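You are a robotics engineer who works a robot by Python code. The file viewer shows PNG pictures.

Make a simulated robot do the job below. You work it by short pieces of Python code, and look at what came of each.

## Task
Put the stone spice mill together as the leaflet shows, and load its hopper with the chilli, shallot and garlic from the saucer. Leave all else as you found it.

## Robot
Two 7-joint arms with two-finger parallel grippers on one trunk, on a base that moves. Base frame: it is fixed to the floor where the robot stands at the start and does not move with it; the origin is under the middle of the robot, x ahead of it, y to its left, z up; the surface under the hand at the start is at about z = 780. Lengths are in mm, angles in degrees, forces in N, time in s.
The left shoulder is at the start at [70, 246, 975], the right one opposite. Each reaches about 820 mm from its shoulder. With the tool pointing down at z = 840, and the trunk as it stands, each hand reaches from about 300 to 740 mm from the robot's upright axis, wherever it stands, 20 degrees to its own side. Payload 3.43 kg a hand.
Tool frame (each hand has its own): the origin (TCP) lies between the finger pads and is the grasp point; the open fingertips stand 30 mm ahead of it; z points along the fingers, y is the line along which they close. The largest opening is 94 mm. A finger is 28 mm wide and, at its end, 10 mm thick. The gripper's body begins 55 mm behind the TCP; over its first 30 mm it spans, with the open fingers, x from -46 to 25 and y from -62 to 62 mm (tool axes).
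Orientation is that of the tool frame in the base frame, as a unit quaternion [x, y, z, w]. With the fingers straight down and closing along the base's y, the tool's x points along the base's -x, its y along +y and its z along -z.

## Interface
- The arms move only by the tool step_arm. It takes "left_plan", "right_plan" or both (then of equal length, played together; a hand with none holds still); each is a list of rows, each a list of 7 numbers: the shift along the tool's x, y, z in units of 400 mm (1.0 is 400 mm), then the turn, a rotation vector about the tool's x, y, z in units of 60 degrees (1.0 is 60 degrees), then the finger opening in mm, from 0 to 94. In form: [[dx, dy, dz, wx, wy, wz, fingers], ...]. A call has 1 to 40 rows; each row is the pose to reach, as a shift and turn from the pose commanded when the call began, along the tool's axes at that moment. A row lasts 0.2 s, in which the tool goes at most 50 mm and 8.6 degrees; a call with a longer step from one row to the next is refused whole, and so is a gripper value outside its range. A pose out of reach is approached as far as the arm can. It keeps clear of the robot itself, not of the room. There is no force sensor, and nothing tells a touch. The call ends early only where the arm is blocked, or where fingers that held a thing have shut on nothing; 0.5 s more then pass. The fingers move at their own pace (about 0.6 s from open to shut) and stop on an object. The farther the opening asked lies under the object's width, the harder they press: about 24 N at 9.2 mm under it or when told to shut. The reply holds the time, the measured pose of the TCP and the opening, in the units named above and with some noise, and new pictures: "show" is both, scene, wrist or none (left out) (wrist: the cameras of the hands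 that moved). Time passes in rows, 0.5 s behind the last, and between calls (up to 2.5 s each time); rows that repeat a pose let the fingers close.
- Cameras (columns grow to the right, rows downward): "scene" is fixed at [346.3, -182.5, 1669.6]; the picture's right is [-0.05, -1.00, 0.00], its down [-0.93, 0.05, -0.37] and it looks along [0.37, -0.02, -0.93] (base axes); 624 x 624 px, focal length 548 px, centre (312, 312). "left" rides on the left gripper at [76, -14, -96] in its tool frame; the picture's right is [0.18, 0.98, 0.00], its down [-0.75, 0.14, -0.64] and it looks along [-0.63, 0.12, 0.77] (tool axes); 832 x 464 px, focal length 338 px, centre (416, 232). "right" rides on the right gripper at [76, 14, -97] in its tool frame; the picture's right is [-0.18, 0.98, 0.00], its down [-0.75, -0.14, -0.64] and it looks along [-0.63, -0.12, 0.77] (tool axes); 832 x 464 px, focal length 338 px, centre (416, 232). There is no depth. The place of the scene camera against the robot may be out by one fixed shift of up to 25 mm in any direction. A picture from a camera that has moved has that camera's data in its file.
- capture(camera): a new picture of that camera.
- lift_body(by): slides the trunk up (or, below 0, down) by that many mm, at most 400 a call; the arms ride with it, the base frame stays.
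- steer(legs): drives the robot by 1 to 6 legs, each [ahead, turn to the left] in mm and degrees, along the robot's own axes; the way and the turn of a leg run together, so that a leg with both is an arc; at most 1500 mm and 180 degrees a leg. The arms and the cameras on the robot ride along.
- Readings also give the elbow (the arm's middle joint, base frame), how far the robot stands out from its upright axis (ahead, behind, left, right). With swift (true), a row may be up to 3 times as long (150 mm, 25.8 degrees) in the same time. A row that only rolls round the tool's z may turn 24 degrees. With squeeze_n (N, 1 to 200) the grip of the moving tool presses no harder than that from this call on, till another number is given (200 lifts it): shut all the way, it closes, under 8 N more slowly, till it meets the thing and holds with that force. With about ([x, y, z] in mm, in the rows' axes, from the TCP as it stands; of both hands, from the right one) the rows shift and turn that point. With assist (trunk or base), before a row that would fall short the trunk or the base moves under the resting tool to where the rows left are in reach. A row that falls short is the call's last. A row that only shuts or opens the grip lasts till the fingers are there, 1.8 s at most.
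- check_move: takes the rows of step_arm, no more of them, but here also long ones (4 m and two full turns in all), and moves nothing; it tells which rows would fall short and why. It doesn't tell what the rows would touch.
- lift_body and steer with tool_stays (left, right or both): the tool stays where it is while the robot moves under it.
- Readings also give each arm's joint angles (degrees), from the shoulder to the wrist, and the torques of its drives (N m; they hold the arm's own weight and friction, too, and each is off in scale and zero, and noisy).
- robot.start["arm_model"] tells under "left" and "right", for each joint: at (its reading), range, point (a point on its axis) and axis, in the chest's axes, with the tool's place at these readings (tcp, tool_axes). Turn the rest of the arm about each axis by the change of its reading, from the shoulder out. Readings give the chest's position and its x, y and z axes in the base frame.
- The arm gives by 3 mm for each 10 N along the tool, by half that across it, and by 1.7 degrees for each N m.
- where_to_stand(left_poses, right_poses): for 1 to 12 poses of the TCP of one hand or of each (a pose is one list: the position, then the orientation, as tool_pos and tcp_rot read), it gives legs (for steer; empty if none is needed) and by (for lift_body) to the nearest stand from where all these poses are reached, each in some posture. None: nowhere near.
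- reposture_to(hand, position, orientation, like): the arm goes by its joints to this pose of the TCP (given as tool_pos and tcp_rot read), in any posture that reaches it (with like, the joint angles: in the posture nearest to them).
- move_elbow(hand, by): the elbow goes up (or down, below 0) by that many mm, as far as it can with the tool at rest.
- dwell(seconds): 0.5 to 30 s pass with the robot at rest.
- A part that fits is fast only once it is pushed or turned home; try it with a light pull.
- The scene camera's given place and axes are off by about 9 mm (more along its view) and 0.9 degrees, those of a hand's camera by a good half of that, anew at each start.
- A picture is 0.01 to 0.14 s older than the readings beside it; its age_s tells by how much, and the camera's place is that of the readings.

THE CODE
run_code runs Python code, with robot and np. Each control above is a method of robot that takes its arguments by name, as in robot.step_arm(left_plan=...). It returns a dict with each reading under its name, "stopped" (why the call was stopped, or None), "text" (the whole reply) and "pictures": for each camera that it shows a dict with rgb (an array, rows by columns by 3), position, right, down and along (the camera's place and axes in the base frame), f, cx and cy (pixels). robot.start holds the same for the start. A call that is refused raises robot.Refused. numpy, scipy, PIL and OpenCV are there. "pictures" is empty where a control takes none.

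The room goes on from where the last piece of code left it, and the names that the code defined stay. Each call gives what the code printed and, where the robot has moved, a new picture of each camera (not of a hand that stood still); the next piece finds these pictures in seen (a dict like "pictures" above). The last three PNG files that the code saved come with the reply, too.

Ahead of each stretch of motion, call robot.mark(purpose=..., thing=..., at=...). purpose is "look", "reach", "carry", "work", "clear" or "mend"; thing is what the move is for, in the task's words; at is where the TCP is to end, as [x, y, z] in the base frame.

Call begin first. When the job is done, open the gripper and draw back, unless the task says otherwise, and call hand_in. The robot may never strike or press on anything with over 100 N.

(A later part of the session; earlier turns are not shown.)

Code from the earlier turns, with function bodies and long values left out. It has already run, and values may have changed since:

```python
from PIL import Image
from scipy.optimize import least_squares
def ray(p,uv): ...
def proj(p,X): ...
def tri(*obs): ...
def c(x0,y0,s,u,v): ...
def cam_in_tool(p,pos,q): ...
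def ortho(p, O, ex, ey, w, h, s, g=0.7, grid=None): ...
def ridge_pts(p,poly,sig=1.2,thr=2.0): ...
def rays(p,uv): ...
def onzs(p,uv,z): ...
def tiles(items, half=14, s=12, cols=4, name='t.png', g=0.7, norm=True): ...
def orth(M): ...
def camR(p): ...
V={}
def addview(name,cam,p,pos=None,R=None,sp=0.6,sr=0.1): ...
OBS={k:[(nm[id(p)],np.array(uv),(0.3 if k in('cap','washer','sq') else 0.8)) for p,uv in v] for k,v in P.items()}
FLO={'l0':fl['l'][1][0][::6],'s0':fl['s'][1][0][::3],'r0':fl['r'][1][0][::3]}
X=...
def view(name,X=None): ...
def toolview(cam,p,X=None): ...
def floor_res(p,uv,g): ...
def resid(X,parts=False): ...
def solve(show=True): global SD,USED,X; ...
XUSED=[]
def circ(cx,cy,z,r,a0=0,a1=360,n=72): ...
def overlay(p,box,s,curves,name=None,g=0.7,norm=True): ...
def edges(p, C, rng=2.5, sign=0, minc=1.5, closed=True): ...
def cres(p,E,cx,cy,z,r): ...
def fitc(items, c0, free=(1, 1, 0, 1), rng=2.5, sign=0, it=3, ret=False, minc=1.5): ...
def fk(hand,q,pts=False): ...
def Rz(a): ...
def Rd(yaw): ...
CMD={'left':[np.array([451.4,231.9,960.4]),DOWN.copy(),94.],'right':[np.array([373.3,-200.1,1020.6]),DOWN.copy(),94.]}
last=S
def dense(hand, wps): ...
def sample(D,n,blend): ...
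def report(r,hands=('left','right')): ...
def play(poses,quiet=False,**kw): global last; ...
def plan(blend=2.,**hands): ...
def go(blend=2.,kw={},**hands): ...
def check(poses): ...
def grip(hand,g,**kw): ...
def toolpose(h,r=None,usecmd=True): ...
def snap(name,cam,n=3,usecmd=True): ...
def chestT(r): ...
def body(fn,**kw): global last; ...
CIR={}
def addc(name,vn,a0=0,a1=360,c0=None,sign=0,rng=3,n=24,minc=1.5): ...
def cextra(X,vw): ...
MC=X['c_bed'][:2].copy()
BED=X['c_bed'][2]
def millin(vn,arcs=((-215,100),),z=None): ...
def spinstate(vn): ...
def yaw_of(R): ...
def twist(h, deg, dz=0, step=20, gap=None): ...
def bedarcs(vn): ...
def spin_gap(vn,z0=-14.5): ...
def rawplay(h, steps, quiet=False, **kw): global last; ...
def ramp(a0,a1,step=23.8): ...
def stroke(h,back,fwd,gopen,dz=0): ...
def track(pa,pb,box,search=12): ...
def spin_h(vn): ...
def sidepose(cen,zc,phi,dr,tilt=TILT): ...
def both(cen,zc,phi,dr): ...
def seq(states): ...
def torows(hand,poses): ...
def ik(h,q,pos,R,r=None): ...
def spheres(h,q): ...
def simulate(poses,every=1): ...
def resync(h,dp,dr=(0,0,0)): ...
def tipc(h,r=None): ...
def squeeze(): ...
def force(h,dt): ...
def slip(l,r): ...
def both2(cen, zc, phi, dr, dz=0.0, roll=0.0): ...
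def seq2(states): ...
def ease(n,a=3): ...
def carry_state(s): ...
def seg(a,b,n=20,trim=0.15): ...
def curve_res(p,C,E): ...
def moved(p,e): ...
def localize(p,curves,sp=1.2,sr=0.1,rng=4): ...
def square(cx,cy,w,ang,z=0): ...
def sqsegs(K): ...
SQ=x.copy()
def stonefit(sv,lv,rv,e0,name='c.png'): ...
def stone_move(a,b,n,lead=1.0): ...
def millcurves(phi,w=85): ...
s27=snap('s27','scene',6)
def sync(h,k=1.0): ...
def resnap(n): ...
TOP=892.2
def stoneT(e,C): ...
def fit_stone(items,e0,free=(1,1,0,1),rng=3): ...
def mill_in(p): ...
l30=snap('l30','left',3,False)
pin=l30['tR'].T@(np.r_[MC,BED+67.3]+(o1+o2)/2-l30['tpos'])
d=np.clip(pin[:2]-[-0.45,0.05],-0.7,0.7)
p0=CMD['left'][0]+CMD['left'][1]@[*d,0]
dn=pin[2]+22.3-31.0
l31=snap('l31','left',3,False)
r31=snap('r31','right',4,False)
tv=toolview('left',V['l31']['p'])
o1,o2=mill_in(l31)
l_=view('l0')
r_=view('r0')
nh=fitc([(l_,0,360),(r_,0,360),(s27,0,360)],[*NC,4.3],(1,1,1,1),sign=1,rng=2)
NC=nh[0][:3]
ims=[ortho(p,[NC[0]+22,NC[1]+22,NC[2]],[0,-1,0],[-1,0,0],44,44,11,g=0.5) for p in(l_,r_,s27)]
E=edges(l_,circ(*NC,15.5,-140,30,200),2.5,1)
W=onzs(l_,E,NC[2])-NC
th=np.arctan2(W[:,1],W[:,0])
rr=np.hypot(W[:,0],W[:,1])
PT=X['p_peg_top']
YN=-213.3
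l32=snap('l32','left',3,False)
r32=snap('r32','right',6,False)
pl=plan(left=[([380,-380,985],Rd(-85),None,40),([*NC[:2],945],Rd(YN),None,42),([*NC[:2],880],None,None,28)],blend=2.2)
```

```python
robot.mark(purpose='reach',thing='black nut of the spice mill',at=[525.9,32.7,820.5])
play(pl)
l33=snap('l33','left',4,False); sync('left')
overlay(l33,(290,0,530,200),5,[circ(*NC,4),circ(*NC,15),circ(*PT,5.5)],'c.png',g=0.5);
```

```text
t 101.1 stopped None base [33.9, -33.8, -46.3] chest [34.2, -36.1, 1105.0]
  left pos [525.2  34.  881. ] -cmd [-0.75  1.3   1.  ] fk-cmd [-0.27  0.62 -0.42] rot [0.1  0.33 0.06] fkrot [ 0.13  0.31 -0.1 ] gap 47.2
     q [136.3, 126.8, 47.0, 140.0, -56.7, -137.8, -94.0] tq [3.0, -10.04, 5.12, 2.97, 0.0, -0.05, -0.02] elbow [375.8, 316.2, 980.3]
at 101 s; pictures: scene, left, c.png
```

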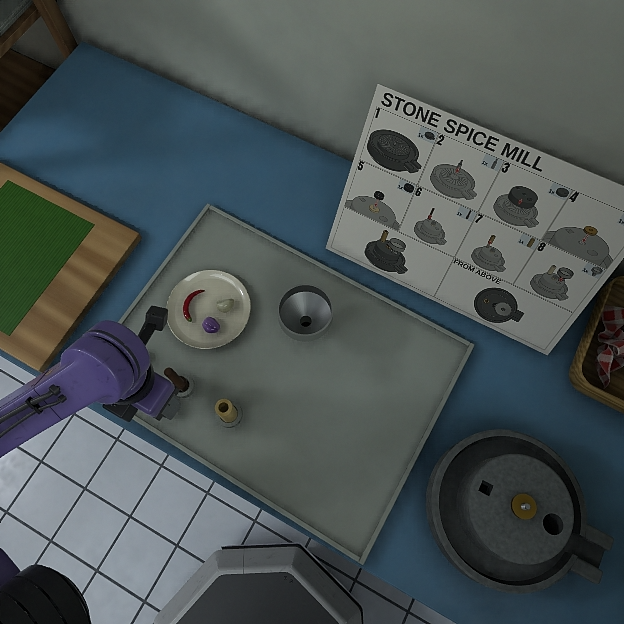

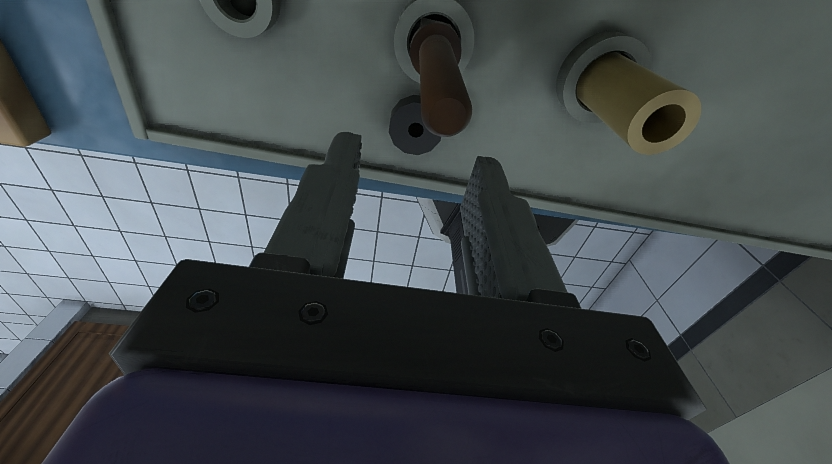

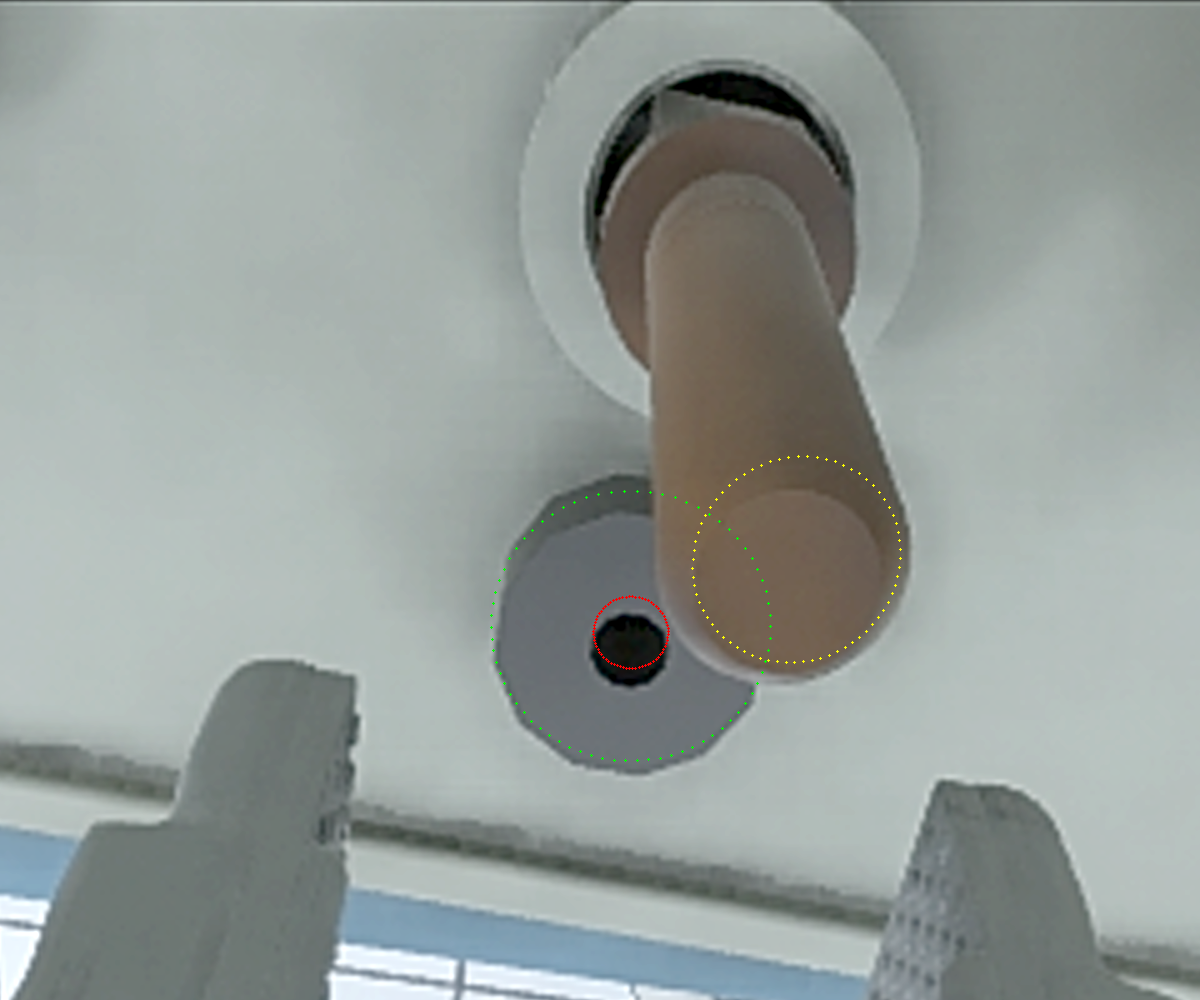

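```python
for v in('l9','l10','l13','l15'):
    V[v]['sp']=0.7; p=view(v); cc,Es=fitc([(p,*a) for a in bedarcs(v)],X['c_bed'],(1,1,1,0),rng=4,sign=-1,ret=True); E=np.vstack(Es); E=E[abs(cres(p,E,*cc))<.5][::4]
    CIR['bed'].append((v,E)); XUSED.append(v)
V['l6']['sp']=0.7; p=view('l6'); cc,Es=fitc([(p,*a) for a in bedarcs('l6')],X['c_bed'],(1,1,1,0),rng=4,sign=-1,ret=True); E=np.vstack(Es); CIR['bed'].append(('l6',E[abs(cres(p,E,*cc))<.5][::4])); XUSED.append('l6')
V['l33']['sp']=0.8
addc('wash','l27',sign=1)
addc('nut','l0',c0=[*NC,4.05],sign=1,rng=2); addc('nut','r0',sign=1,rng=2); addc('nut','s27',sign=1,rng=1.5); addc('nut','l33',sign=1,rng=5)
OBS['peg_top'].append(('l33',np.array(c(290,0,5,788,583)),0.6))
sl=tri((s27,c(110,330,9,1022,696)),(l33,(664,122.5)))[0]; print('sleeve',sl)
addc('sleeve','l33',c0=[*sl,7.5],sign=1,rng=5); addc('sleeve','s27',sign=1,rng=2)
FLO['l33']=ridge_pts(l33,[(3,152),(280,180),(230,255),(150,262),(100,295),(3,290)])[0][::8]
solve(False)
for k in('he_left','he_right','he_scene','fing','c_bed','c_rim','c_nut','c_sleeve','p_peg_top','v_l33','v_l27','v_l9','v_l10','v_l6'): print(k,X[k],SD[k])
l33=view('l33'); T=lambda P:l33['tR'].T@(P-l33['tpos'])
print('nut in tool',T(X['c_nut'][:3]),'peg',T(X['p_peg_top']),'tool',l33['tpos'],CMD['left'][0])
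print(fitc([(l33,60,260)],[*X['c_nut'][:3],14.75],rng=3,sign=1), fitc([(view('l0'),-140,30)],[*X['c_nut'][:3],14.75],rng=3,sign=1))
```

```text
wash l27 [ 774.5  -160.97  792.65    4.45] 60 med 0.07
nut l0 [526.07  32.68 802.39   4.14] 60 med 0.10
nut r0 [525.61  32.52 802.39   3.62] 60 med 0.00
nut s27 [525.73  32.76 802.39   3.94] 60 med 0.10
nut l33 [524.16  33.64 802.39   4.14] 60 med 0.09
sleeve [509.75 -64.8  850.46]
sleeve l33 [508.61 -64.06 850.46   7.65] 60 med 0.09
sleeve s27 [510.08 -65.23 850.46   7.5 ] 60 med 0.10
he_left [-2.39  0.82 -2.51  0.03  0.23 -0.06] [0.27 0.13 0.72 0.04 0.05 0.05]
he_right [ 1.03  0.33  4.84 -0.02  0.15  0.38] [0.3  0.16 0.71 0.05 0.06 0.06]
he_scene [ 2.59 -9.02  1.67  0.36  1.1  -0.74] [0.65 0.53 1.58 0.03 0.03 0.04]
fing [13.69 47.51 29.9 ] [0.14 0.16 0.63]
c_bed [ 341.3  -467.6   848.32   69.99] [0.28 0.25 0.77 0.1 ]
c_rim [ 341.26 -467.59  843.44   99.75] [0.29 0.26 0.79 0.13]
c_nut [525.26  32.78 802.91   4.06] [0.34 0.28 0.67 0.06]
c_sleeve [509.53 -64.97 850.83   7.65] [0.36 0.37 0.86 0.06]
p_peg_top [559.71   8.97 888.87] [0.42 0.34 0.83]
v_l33 [ 0.53 -0.65 -0.02  0.01 -0.01 -0.04] [0.5  0.32 0.61 0.05 0.05 0.05]
v_l27 [ 0.31 -0.08 -0.01 -0.   -0.   -0.  ] [0.43 0.41 0.72 0.08 0.08 0.08]
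v_l9 [ 0.1   0.22 -0.24  0.01 -0.01  0.  ] [0.39 0.34 0.29 0.08 0.08 0.08]
v_l10 [-0.67  0.28 -0.51  0.    0.01 -0.  ] [0.3  0.33 0.29 0.08 0.08 0.08]
v_l6 [-0.11  0.25  0.28  0.   -0.    0.  ] [0.29 0.34 0.3  0.08 0.08 0.08]
nut in tool [-0.02  0.5  77.36] peg [41.35  1.53 -8.83] tool [525.97  33.01 880.27] [525.44  33.66 880.29]
(array([525.14,  32.8 , 802.91,  14.53]), 0.2, [53]) (array([525.31,  32.81, 802.91,  14.62]), 0.19, [60])
at 101 s; pictures: none, as the robot has not moved
```

```python
MC=X['c_bed'][:2].copy(); BED=X['c_bed'][2]; TOP=BED+44.8
t=X['c_nut'][:3]+[0,0,19.3]+(CMD['left'][0]-l33['tpos'])
pl=plan(left=[(t+[0,0,30],Rd(YN),44,18),(t,None,42,12)],blend=1.5); check(pl); play(pl)
grip('left',0)
l34=snap('l34','left',3,False)
overlay(l34,(330,90,570,290),5,[circ(*X['c_nut'])],'c.png',g=0.5);
```

```text
every row is in reach
t 102.7 stopped None base [33.9, -33.8, -46.3] chest [34.3, -36.1, 1105.2]
  left pos [525.2  34.2 822.3] -cmd [0.47 0.77 0.07] fk-cmd [ 0.45  0.65 -0.07] rot [ 0.19 -0.18 -0.05] fkrot [ 0.09 -0.31  0.06] gap 43.9
     q [135.3, 131.4, 37.6, 137.8, -75.6, -126.1, -105.3] tq [2.01, -10.23, 4.9, 4.16, 0.02, 0.02, 0.06] elbow [353.9, 320.1, 961.5]
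t 103.3 stopped None base [33.9, -33.8, -46.3] chest [34.3, -36.1, 1105.2]
  left pos [525.1  34.2 822. ] -cmd [ 0.37  0.77 -0.23] fk-cmd [-0.44  0.6  -0.86] rot [ 0.19 -0.18 -0.05] fkrot [ 0.1  -0.13 -0.04] gap 28.5
     q [135.2, 131.4, 37.5, 137.8, -75.6, -126.0, -105.4] tq [2.37, -10.2, 5.22, 4.36, 0.06, -0.05, 0.0] elbow [353.9, 320.1, 961.5]
at 103 s; pictures: scene, left, c.png
```

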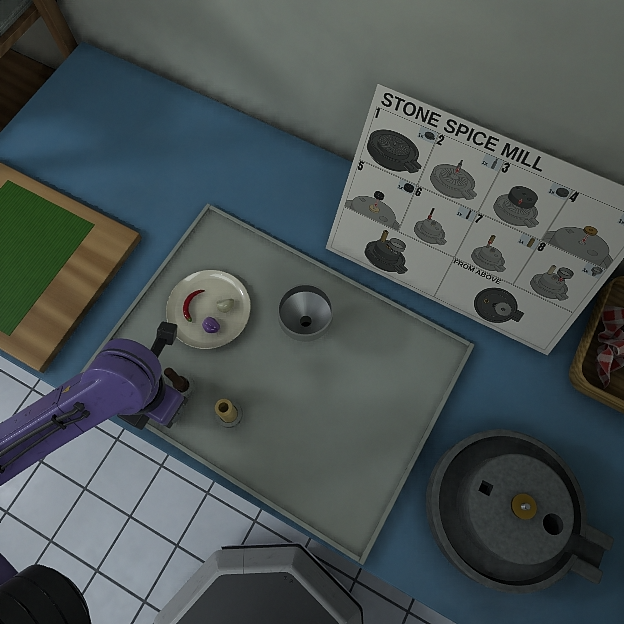

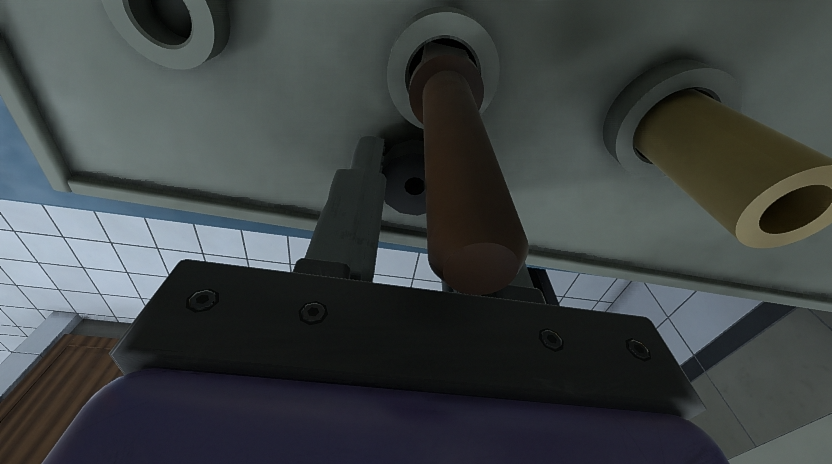

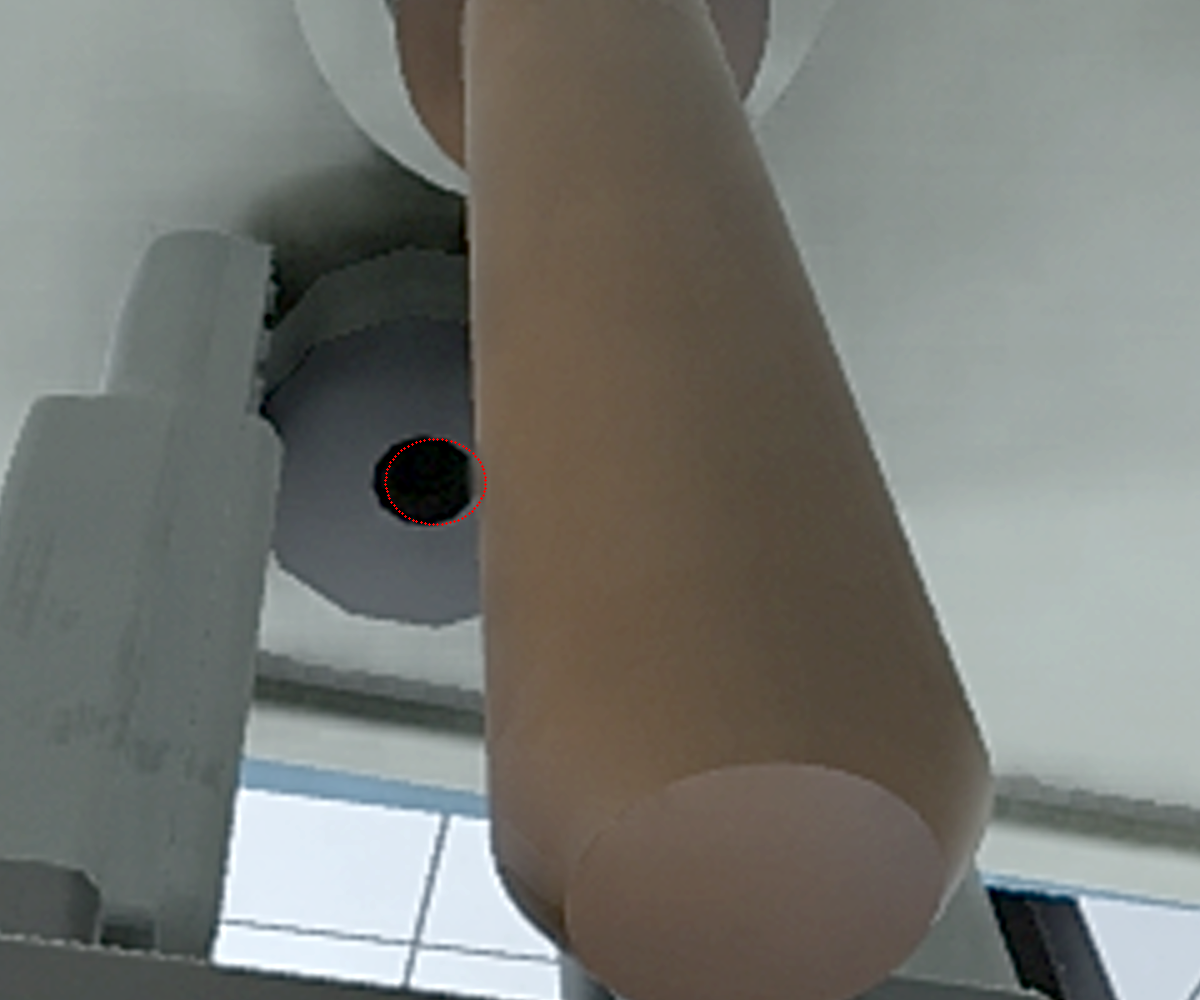

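```python
def simulate(poses,every=1):
    q={h:np.array(last[h+'_joint angles']) for h in CMD}; n=len(next(iter(poses.values()))); mn=1e9
    for i in range(n):
        es=[]
        for h in poses: q[h],e=ik(h,q[h],*poses[h][i][:2]); es.append(round(e,1))
        A,B=spheres('left',q['left']),spheres('right',q['right']); D=np.linalg.norm(A[:,None,:3]-B[None,:,:3],axis=2)-A[:,None,3]-B[None,:,3]; mn=min(mn,D.min())
        if i%every==0 or i==n-1: print(i+1,'clear %.0f'%D.min(),'err',max(es),q['left'].round(),'elbow',A[12,:3].round())
    print('least clearance %.0f'%mn)
robot.mark(purpose='carry',thing='black nut of the spice mill',at=[341.3,-467.6,940])
YM=-115
p0=CMD['left'][0]
pl=plan(left=[(p0+[0,0,25],None,None,18),([p0[0]-3,p0[1]+2,950],None,None,40),([352,-438,985],Rd(YM),None,44),([*MC,960],None,None,18)],blend=2.2); check(pl); simulate(pl,4)
```

```text
every row is in reach
1 clear 383 err 0.1 [ 135.  131.   38.  138.  -74. -126. -105.] elbow [356. 319. 965.]
5 clear 383 err 0.0 [ 127.  118.   64.  142.  -42. -137.  -86.] elbow [ 400.  326. 1027.]
9 clear 383 err 0.0 [ 126.   80.   63.  137.  -44. -111.  -45.] elbow [ 514.  223. 1140.]
13 clear 308 err 0.0 [123.  41.  65. 116. -41. -93.  -9.] elbow [ 525.   49. 1223.]
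17 clear 164 err 0.0 [120.   8.  64.  82. -30. -90.  16.] elbow [ 448.  -97. 1239.]
21 clear 113 err 0.0 [114.  -4.  63.  66. -28. -91.  18.] elbow [ 410. -145. 1211.]
least clearance 113
at 103 s; pictures: scene
```

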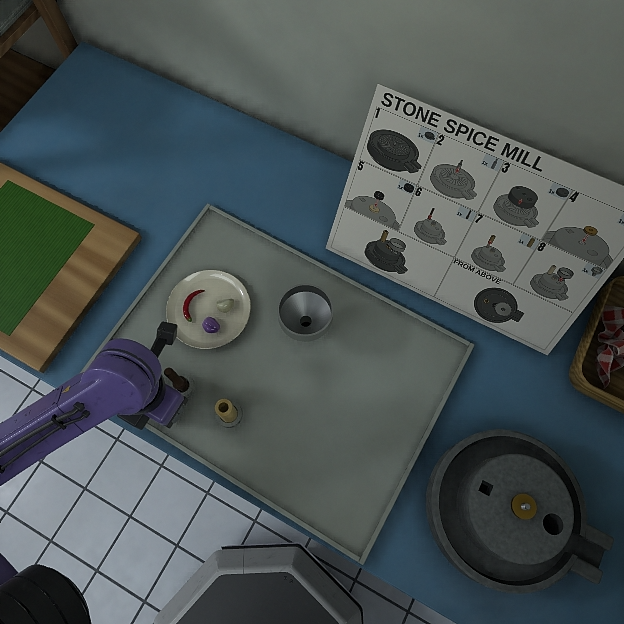

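```python
play(pl)
l35=snap('l35','left',4,False); r35=snap('r35','right',6,False)
s27=view('s27'); STE=fit_stone([(s27,circ(44.1,0,0,12.95),1),(s27,circ(0,0,-3.4,70.2,-70,120),0)]+[(s27,C,0) for C in sqsegs(square(*SQ))],[*MC,TOP,-122.2])
tv=toolview('left',V['l35']['p'])
print('nut hole in tool',fitc([(tv,0,360)],[0,0,19,4.1],sign=1))
Image.fromarray(np.hstack([overlay(l35,(200,0,640,280),2,[circ(*MC,TOP+8.3,15.8),circ(*STE[:2],TOP-3.4,70.2),circ(*X['c_rim'])]),overlay(r35,(390,240,510,333.34),6,[])])).save('c.png')
```

```text
t 108.0 stopped None base [33.9, -33.8, -46.3] chest [34.1, -36.3, 1104.8]
  left pos [ 341.3 -469.2  960.6] -cmd [-0.  -1.6  0.6] fk-cmd [ 0.04 -1.08  0.12] rot [ 0.    0.   -0.07] fkrot [ 0.11 -0.07  0.06] gap 28.5
     q [114.2, -4.5, 63.0, 65.0, -27.8, -91.8, 18.4] tq [13.18, 3.95, 5.25, -7.25, 0.05, 0.02, -0.05] elbow [408.6, -144.7, 1212.8]
stone [ 340.97 -466.85  893.12 -122.26] [-0.2, 0.2, -0.2, -0.1, -0.2, -0.3]
nut hole in tool (array([ 1.13, -0.03, 19.  ,  4.21]), 0.1, [60])
at 108 s; pictures: scene, left, c.png
```

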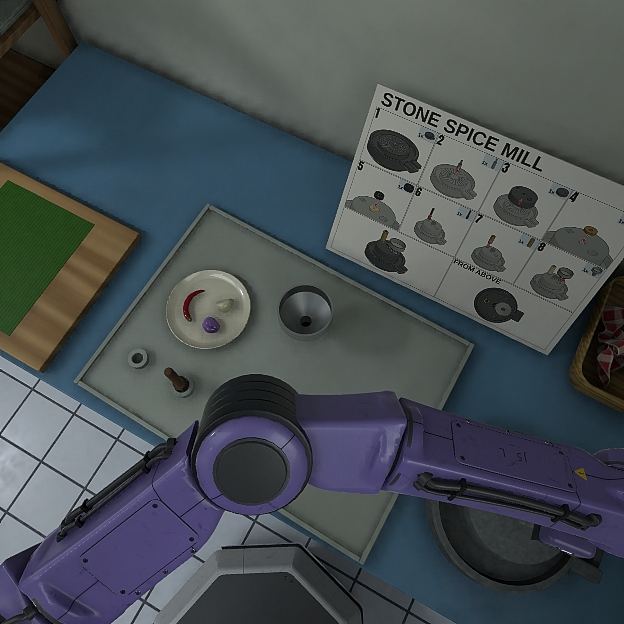

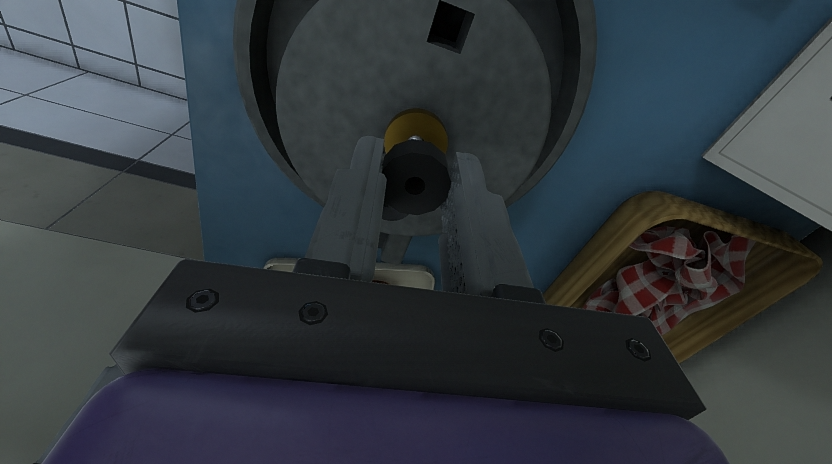

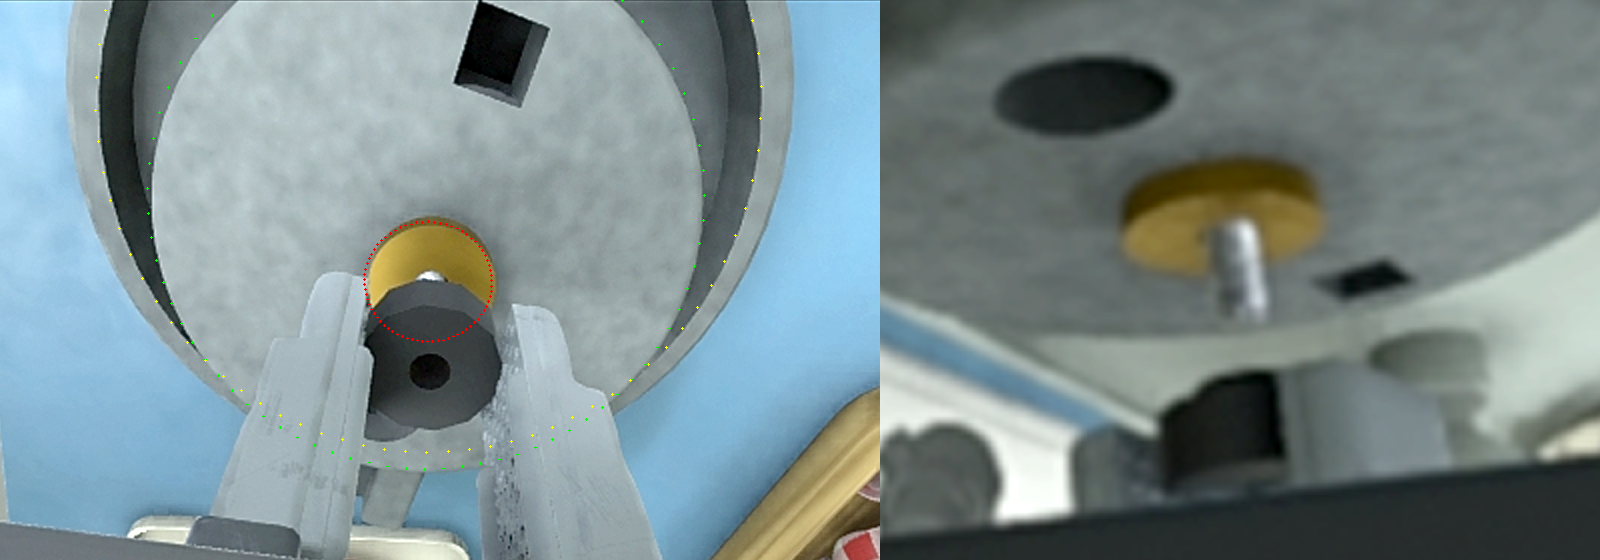

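```python
def ngon(cx,cy,z,R,ang,ks): return [seg([cx+R*np.cos(np.radians(ang+30*k)),cy+R*np.sin(np.radians(ang+30*k)),z],[cx+R*np.cos(np.radians(ang+30*k+30)),cy+R*np.sin(np.radians(ang+30*k+30)),z],8) for k in ks]
def genfit(curves,x0,free,rngs=(3,2,1.2,1.2),minc=0.4,show=True):
    # curves(x) -> list of (picture,points,sign)
    x=np.array(x0,float); fr=np.array(free,bool)
    for rg in rngs:
        Es=[edges(p,C,rg,sg,minc) for p,C,sg in curves(x)]
        def f(y):
            xx=x.copy();xx[fr]=y; return np.concatenate([curve_res(p,C,E) for (p,C,sg),E in zip(curves(xx),Es) if len(E)])
        s=least_squares(f,x[fr],loss='cauchy',f_scale=.3); x[fr]=s.x
    if show: print(x,'med %.2f'%np.median(abs(s.fun)),len(s.fun))
    return x
def nutc(tv):
    return lambda x:[(tv,C,0) for C in ngon(x[0],x[1],x[2],x[3],x[4],(-3,-2,-1,0,1,3,4,5,6,7))+ngon(x[0],x[1],x[2]+x[5],x[3],x[4],(-2,-1,0,1))]+[(tv,circ(x[0],x[1],x[2],x[6],n=30),1)]
for R_ in(14.85,15): xn=genfit(nutc(tv),[1,0,19.3,R_,15,14,4.2],(1,1,1,0,1,1,1))
def mill_in(p,show=False):
    y=yaw_of(p['tR'])-STE[3]
    cur=lambda e:[(p,stoneT(e,circ(0,0,-3.4,70.2,y+a,y+b,30)),0) for a,b in((50,135),(-135,-50))]+[(p,stoneT(e,C),0) for C in sqsegs(square(*SQ))]
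    e=genfit(cur,STE,(1,1,1,1),(5,3,1.5,1.2),show=show); y=yaw_of(p['tR'])
    rc=fitc([(p,y+55,y+135),(p,y-135,y-55)],X['c_rim'],(1,1,1,0),sign=1,rng=4); print(' stone offset',e-STE,' rim offset',rc[0]-X['c_rim'],rc[1:])
    return e[:3]-STE[:3],rc[0][:3]-X['c_rim'][:3]
o1,o2=mill_in(l35)
for o in(o1,o2): print('pin in tool',l35['tR'].T@(np.r_[MC,BED+67.3]+o-l35['tpos']))
# cross-check the method on the picture where the pin's top was in view
p=view('l32'); o1b,o2b=mill_in(p); print('pin top seen',fitc([(p,0,360)],[*(MC+o2b[:2]),BED+67.3+o2b[2],2.9],(1,1,0,0),rng=1.8)[0][:2]-MC,'washer',fitc([(p,-55-110,-55+110)],[*(MC+o2b[:2]),TOP+8.3+o2b[2],15.85],(1,1,1,0),rng=2.5)[0][:3]-[*MC,TOP])
overlay(tv,(370,125,460,225),9,[C for _,C,_ in nutc(tv)(xn)],'c.png',g=0.45);
```

```text
[ 1.51 -0.11 18.4  14.85 15.06 11.75  4.2 ] med 0.10 137
[ 0.78  0.03 19.59 15.   15.12 11.86  4.24] med 0.10 136
 stone offset [ 0.06 -0.65 -0.59 -0.7 ]  rim offset [ 0.13 -1.22 -0.4   0.  ] (0.1, [54, 42])
pin in tool [ 0.59 -0.26 45.34]
pin in tool [ 0.1   0.05 45.15]
 stone offset [ 1.2  -0.02  0.67  0.04]  rim offset [0.89 0.5  0.89 0.  ] (0.11, [53, 30])
pin top seen [0.76 0.46] washer [ 0.62  0.47 10.22]
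at 108 s; pictures: c.png
```

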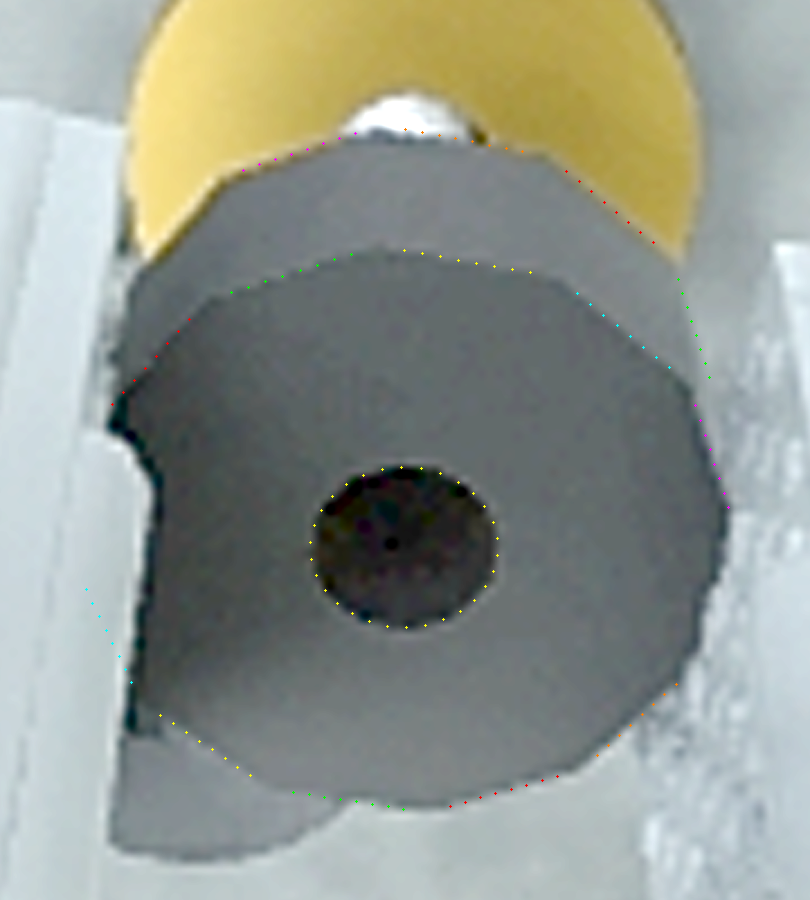

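```python
robot.mark(purpose='work',thing='black nut of the spice mill',at=[341.3,-467.6,936])
p0=CMD['left'][0]+CMD['left'][1]@[-0.62,0.0,0]
go(left=[(p0-[0,0,9],None,None,6),(p0-[0,0,21],None,None,4)],blend=1.5)
def nutstate(vn,x0):
    p=view(vn); tv=toolview('left',V[vn]['p']); x=genfit(nutc(tv),x0,(1,1,1,0,1,0,0),show=False); o1,o2=mill_in(p)
    pin=p['tR'].T@(np.r_[MC,BED+67.3]+o2-p['tpos'])
    o,d=ray(tv,proj(tv,x[:3])); k=((pin[:2]-o[:2])@d[:2])/(d[:2]@d[:2]); zz=(o+k*d)[2]
    print(vn,'nut',x[[0,1,2,4]],'pin',pin,'nut top over pin top: by size %.2f, by axis %.2f'%(pin[2]-x[2],pin[2]-zz)); return x,pin[2]-zz
l36=snap('l36','left',4,False); r36=snap('r36','right',6,False); xn,hn=nutstate('l36',xn)
def pair(l,r,name='c.png'): Image.fromarray(np.hstack([overlay(l,(340,100,490,240),4,[],g=0.5),overlay(r,(390,240,510,333.34),6,[],g=0.5)])).save(name)
pair(l36,r36)
```

```text
t 109.6 stopped None base [33.9, -33.8, -46.3] chest [32.8, -35.3, 1106.1]
  left pos [ 340.7 -468.9  940.8] -cmd [-0.34 -0.74  1.8 ] fk-cmd [-0.54 -0.49  3.24] rot [ 0.1   0.06 -0.07] fkrot [0.09 0.07 0.05] gap 28.5
     q [112.6, -4.9, 61.7, 65.1, -29.3, -89.2, 17.4] tq [11.54, 5.62, 3.29, -5.99, -0.58, -0.12, 0.0] elbow [414.9, -148.9, 1203.7]
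 stone offset [-0.64 -1.07  0.17  0.53]  rim offset [-0.35 -0.69  0.37  0.  ] (0.1, [48, 42])
l36 nut [ 0.93  0.01 19.39 15.36] pin [ 0.56  0.16 25.52] nut top over pin top: by size 6.14, by axis 5.52
at 110 s; pictures: scene, left, c.png
```

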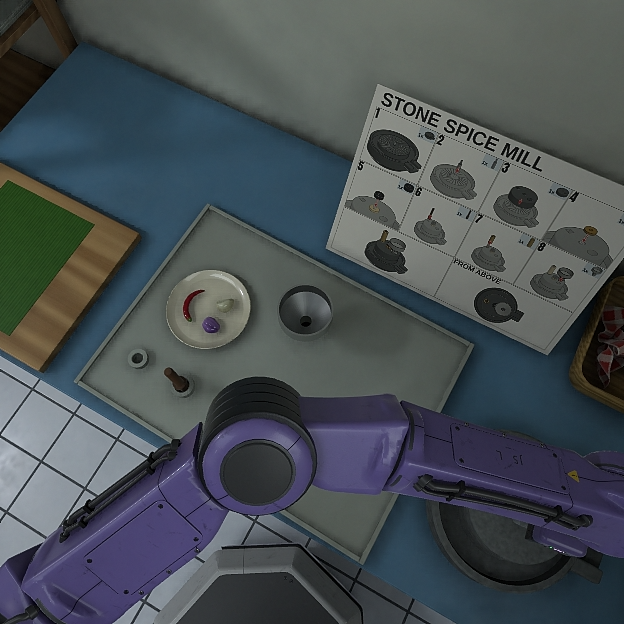

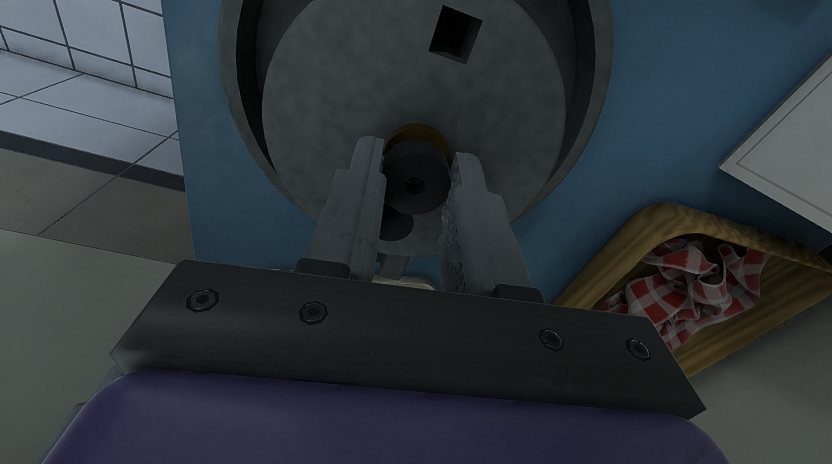

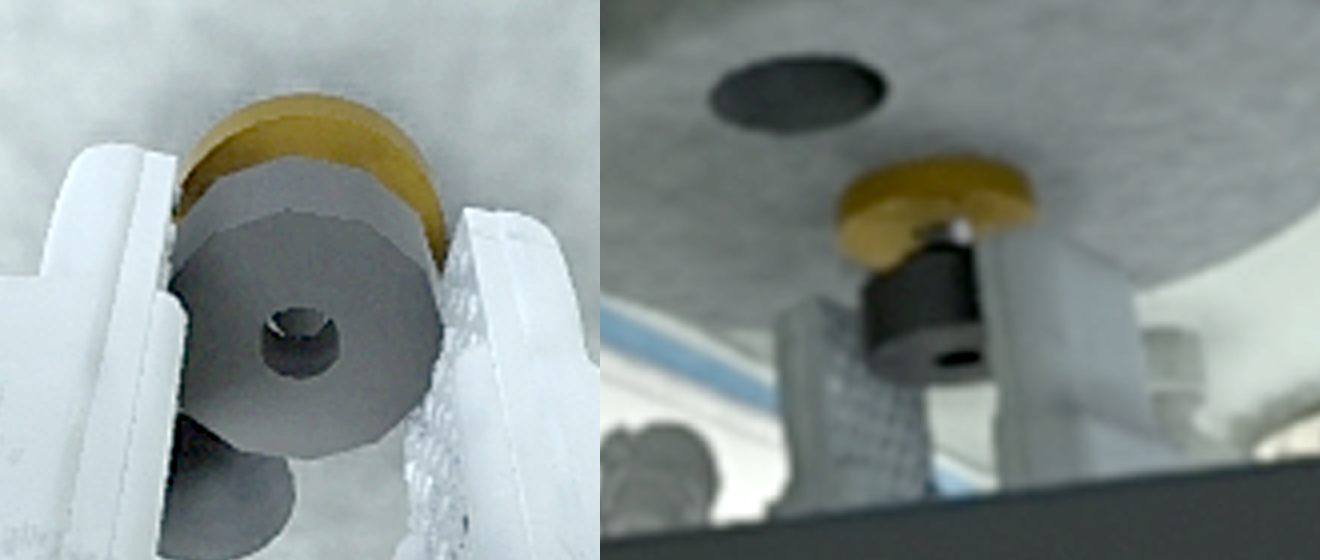

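```python
def rawcheck(h,st): return robot.check_move(**{h+'_plan':[[0,0,float(dz)/400,0,0,float(a)/60,float(g)] for dz,a,g in st]})['text']
st=[(1.5,7,0)]+[(1.5,a,0) for a in ramp(7,195)]
ck=rawcheck('left',st); print(ck); assert 'every row' in ck
r=rawplay('left',st); print([l for l in r['text'].split('\n') if 'allow' in l])
l37=snap('l37','left',4,False); r37=snap('r37','right',6,False); xn,hn=nutstate('l37',xn); pair(l37,r37)
```

```text
every row is in reach
t 112.3 stopped None base [33.9, -33.8, -46.3] chest [32.6, -34.4, 1105.2]
  left pos [ 341.9 -468.   939.8] -cmd [0.86 0.16 2.3 ] fk-cmd [-0.31  1.26  3.24] rot [0.1  0.05 0.31] fkrot [ 0.05 -0.    0.12] gap 28.5
     q [88.1, -0.1, 97.1, 65.4, -54.9, -117.9, -158.4] tq [12.15, -1.83, 5.39, -1.14, -0.55, 0.2, -0.03] elbow [439.8, -150.4, 1098.2]
["left joints allow a turn about the tool's z of: [20.0, -340.0]"]
 stone offset [-0.29  0.2  -0.05 -0.02]  rim offset [-0.48 -0.13 -0.23  0.  ] (0.1, [43, 43])
l37 nut [ 0.81  0.1  19.55 15.73] pin [ 0.55  0.17 24.88] nut top over pin top: by size 5.33, by axis 4.90
at 112 s; pictures: scene, left, c.png
```

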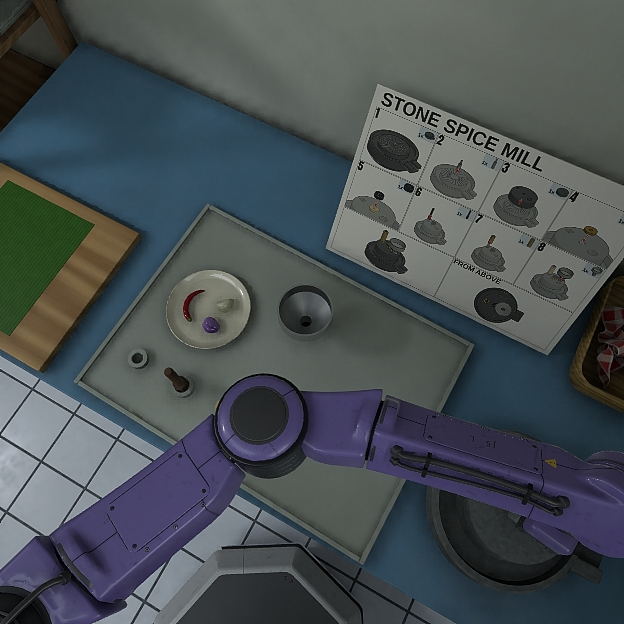

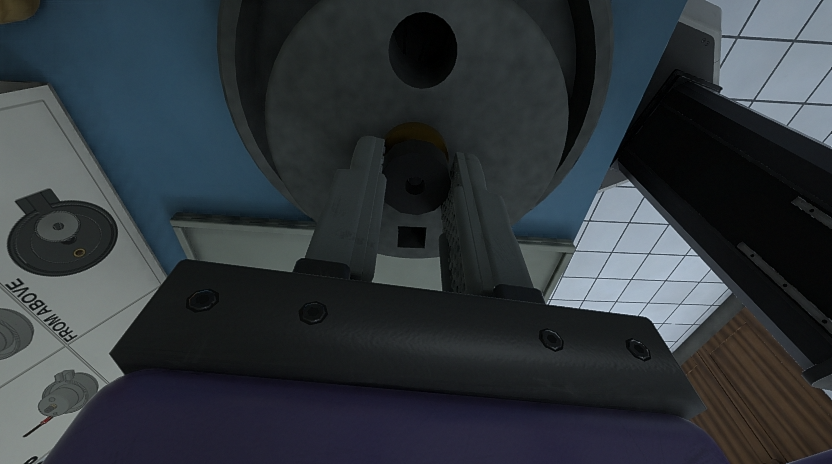

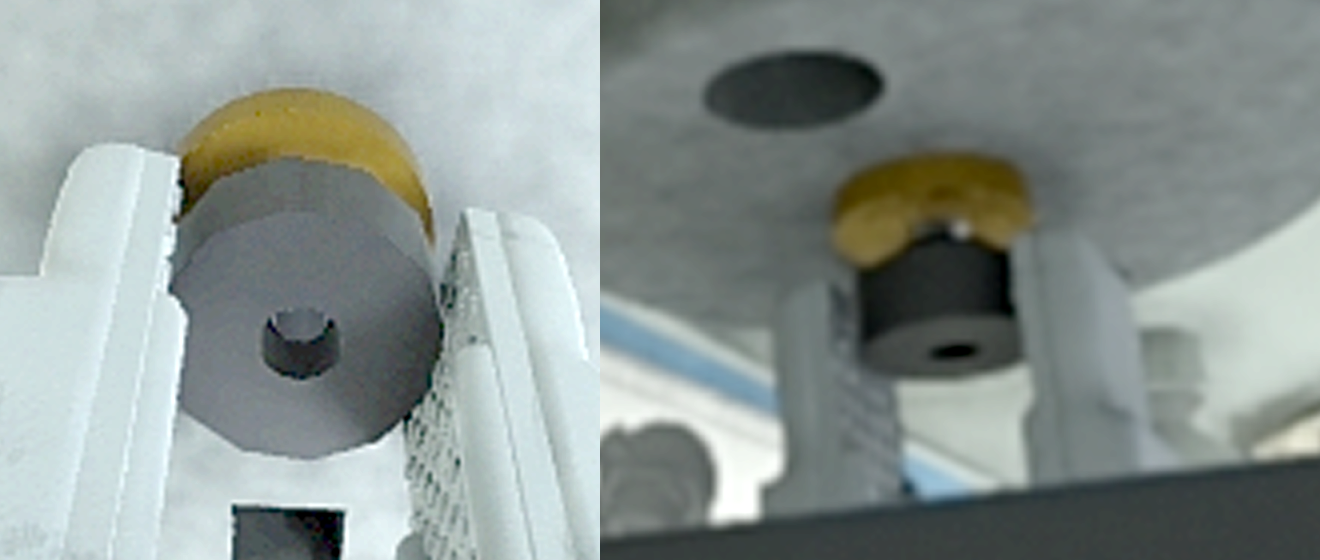

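```python
hprev=hn
for i in range(3):
    st=stroke('left',330,330,42,dz=-2.4 if i==0 else 1.15)
    ck=rawcheck('left',st)
    if 'every row' not in ck: print(ck); break
    rawplay('left',st); n=38+i; L=snap('l%d'%n,'left',4,False); Rr=snap('r%d'%n,'right',6,False); xn,hn=nutstate('l%d'%n,xn)
    if hprev-hn<0.6: break
    hprev=hn
pair(L,Rr)
```

```text
t 119.9 stopped None base [33.9, -33.8, -46.3] chest [33.4, -35.7, 1105.3]
  left pos [ 342.1 -468.8  938.7] -cmd [ 1.06 -0.64 -1.2 ] fk-cmd [ 0.85  0.8  -1.53] rot [0.21 0.1  0.05] fkrot [0.3  0.12 0.05] gap 28.5
     q [86.6, -0.2, 98.9, 65.4, -55.9, -119.6, -157.7] tq [16.02, 1.35, 7.79, -1.92, -1.29, -0.38, 0.0] elbow [440.1, -147.4, 1091.8]
 stone offset [0.69 0.08 0.4  0.41]  rim offset [ 0.56 -0.34  0.21  0.  ] (0.11, [46, 43])
l38 nut [ 0.15  0.13 18.57 15.77] pin [ 0.03  0.09 22.7 ] nut top over pin top: by size 4.13, by axis 3.95
t 127.5 stopped None base [33.9, -33.8, -46.3] chest [34.2, -35.4, 1105.2]
  left pos [ 342.6 -466.4  938.6] -cmd [ 1.56  1.76 -0.15] fk-cmd [ 1.49  1.45 -0.17] rot [0.21 0.1  0.05] fkrot [0.24 0.22 0.08] gap 28.5
     q [86.4, -0.1, 99.2, 65.6, -56.0, -119.8, -157.5] tq [15.91, 1.07, 8.02, -1.0, -1.26, 0.0, 0.05] elbow [438.1, -146.5, 1091.7]
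 stone offset [ 0.71  1.05  0.61 -0.18]  rim offset [0.5  0.67 0.46 0.  ] (0.1, [43, 43])
l39 nut [ 0.85  0.13 19.5  15.22] pin [ 0.8   0.24 22.51] nut top over pin top: by size 3.01, by axis 2.91
t 135.1 stopped None base [33.9, -33.8, -46.3] chest [34.2, -35.8, 1105.4]
  left pos [ 341.1 -468.2  935.1] -cmd [ 0.06 -0.04 -2.5 ] fk-cmd [ 1.56  0.5  -0.95] rot [ 0.3  -0.11  0.05] fkrot [0.22 0.01 0.16] gap 28.5
     q [86.3, -0.2, 99.0, 65.5, -56.4, -119.5, -157.6] tq [16.36, 0.69, 8.15, -1.63, -0.94, -0.33, -0.03] elbow [436.8, -149.3, 1092.7]
 stone offset [0.81 0.46 0.08 0.47]  rim offset [ 0.72  0.17 -0.08  0.  ] (0.1, [44, 44])
l40 nut [-0.13  0.14 18.56 15.43] pin [-0.41  0.14 20.34] nut top over pin top: by size 1.78, by axis 1.35
at 135 s; pictures: scene, left, c.png
```

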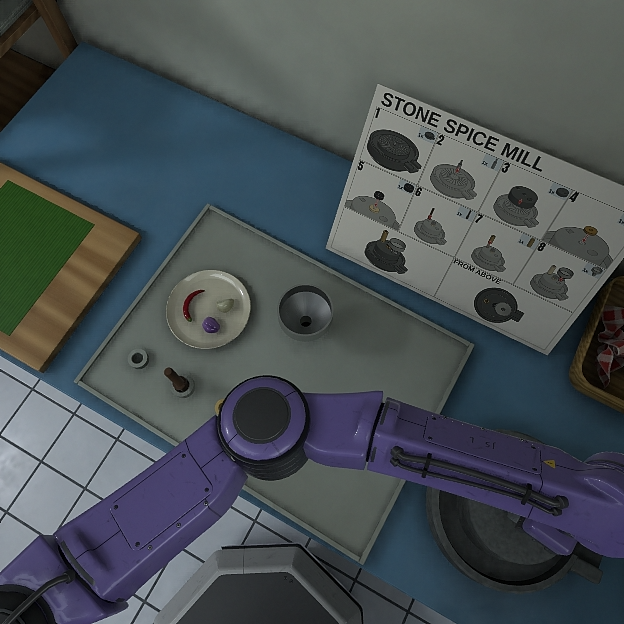

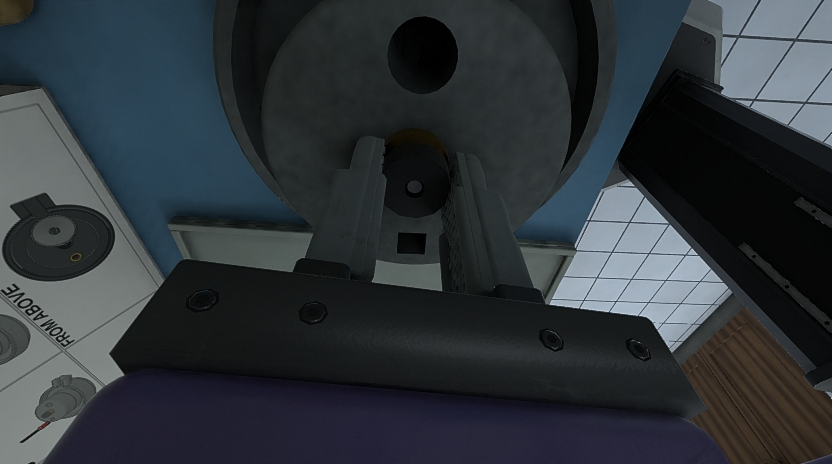

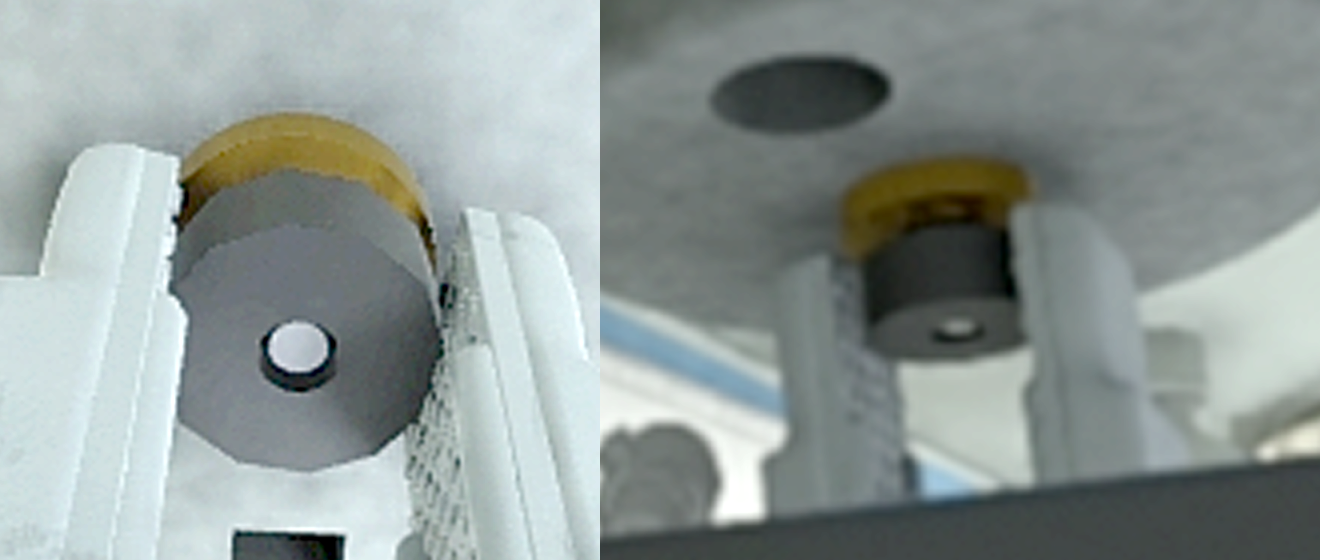

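```python
st=stroke('left',330,295,42,dz=1.0)
ck=rawcheck('left',st); assert 'every row' in ck
r=rawplay('left',st); print([l for l in r['text'].split('\n') if 'allow' in l])
l41=snap('l41','left',4,False); r41=snap('r41','right',6,False); xn2,hn=nutstate('l41',xn); pair(l41,r41)
```

```text
t 142.5 stopped None base [33.9, -33.8, -46.3] chest [33.5, -35.9, 1105.5]
  left pos [ 341.9 -468.3  934.9] -cmd [ 0.86 -0.14 -1.7 ] fk-cmd [ 0.11 -0.29 -0.8 ] rot [0.17 0.15 0.7 ] fkrot [0.13 0.08 0.66] gap 28.4
     q [90.0, 0.1, 93.6, 65.4, -53.6, -114.3, -124.7] tq [16.15, 1.09, 8.22, -1.61, -0.96, -0.6, -0.3] elbow [440.7, -148.7, 1106.0]
["left joints allow a turn about the tool's z of: [70.0, -320.0]"]
 stone offset [-0.05  0.96  0.47 -0.82]  rim offset [0.04 0.41 0.32 0.  ] (0.1, [43, 44])
l41 nut [-0.92  0.11 18.27 10.63] pin [-1.12  0.22 19.41] nut top over pin top: by size 1.14, by axis 0.81
at 142 s; pictures: scene, left, c.png
```

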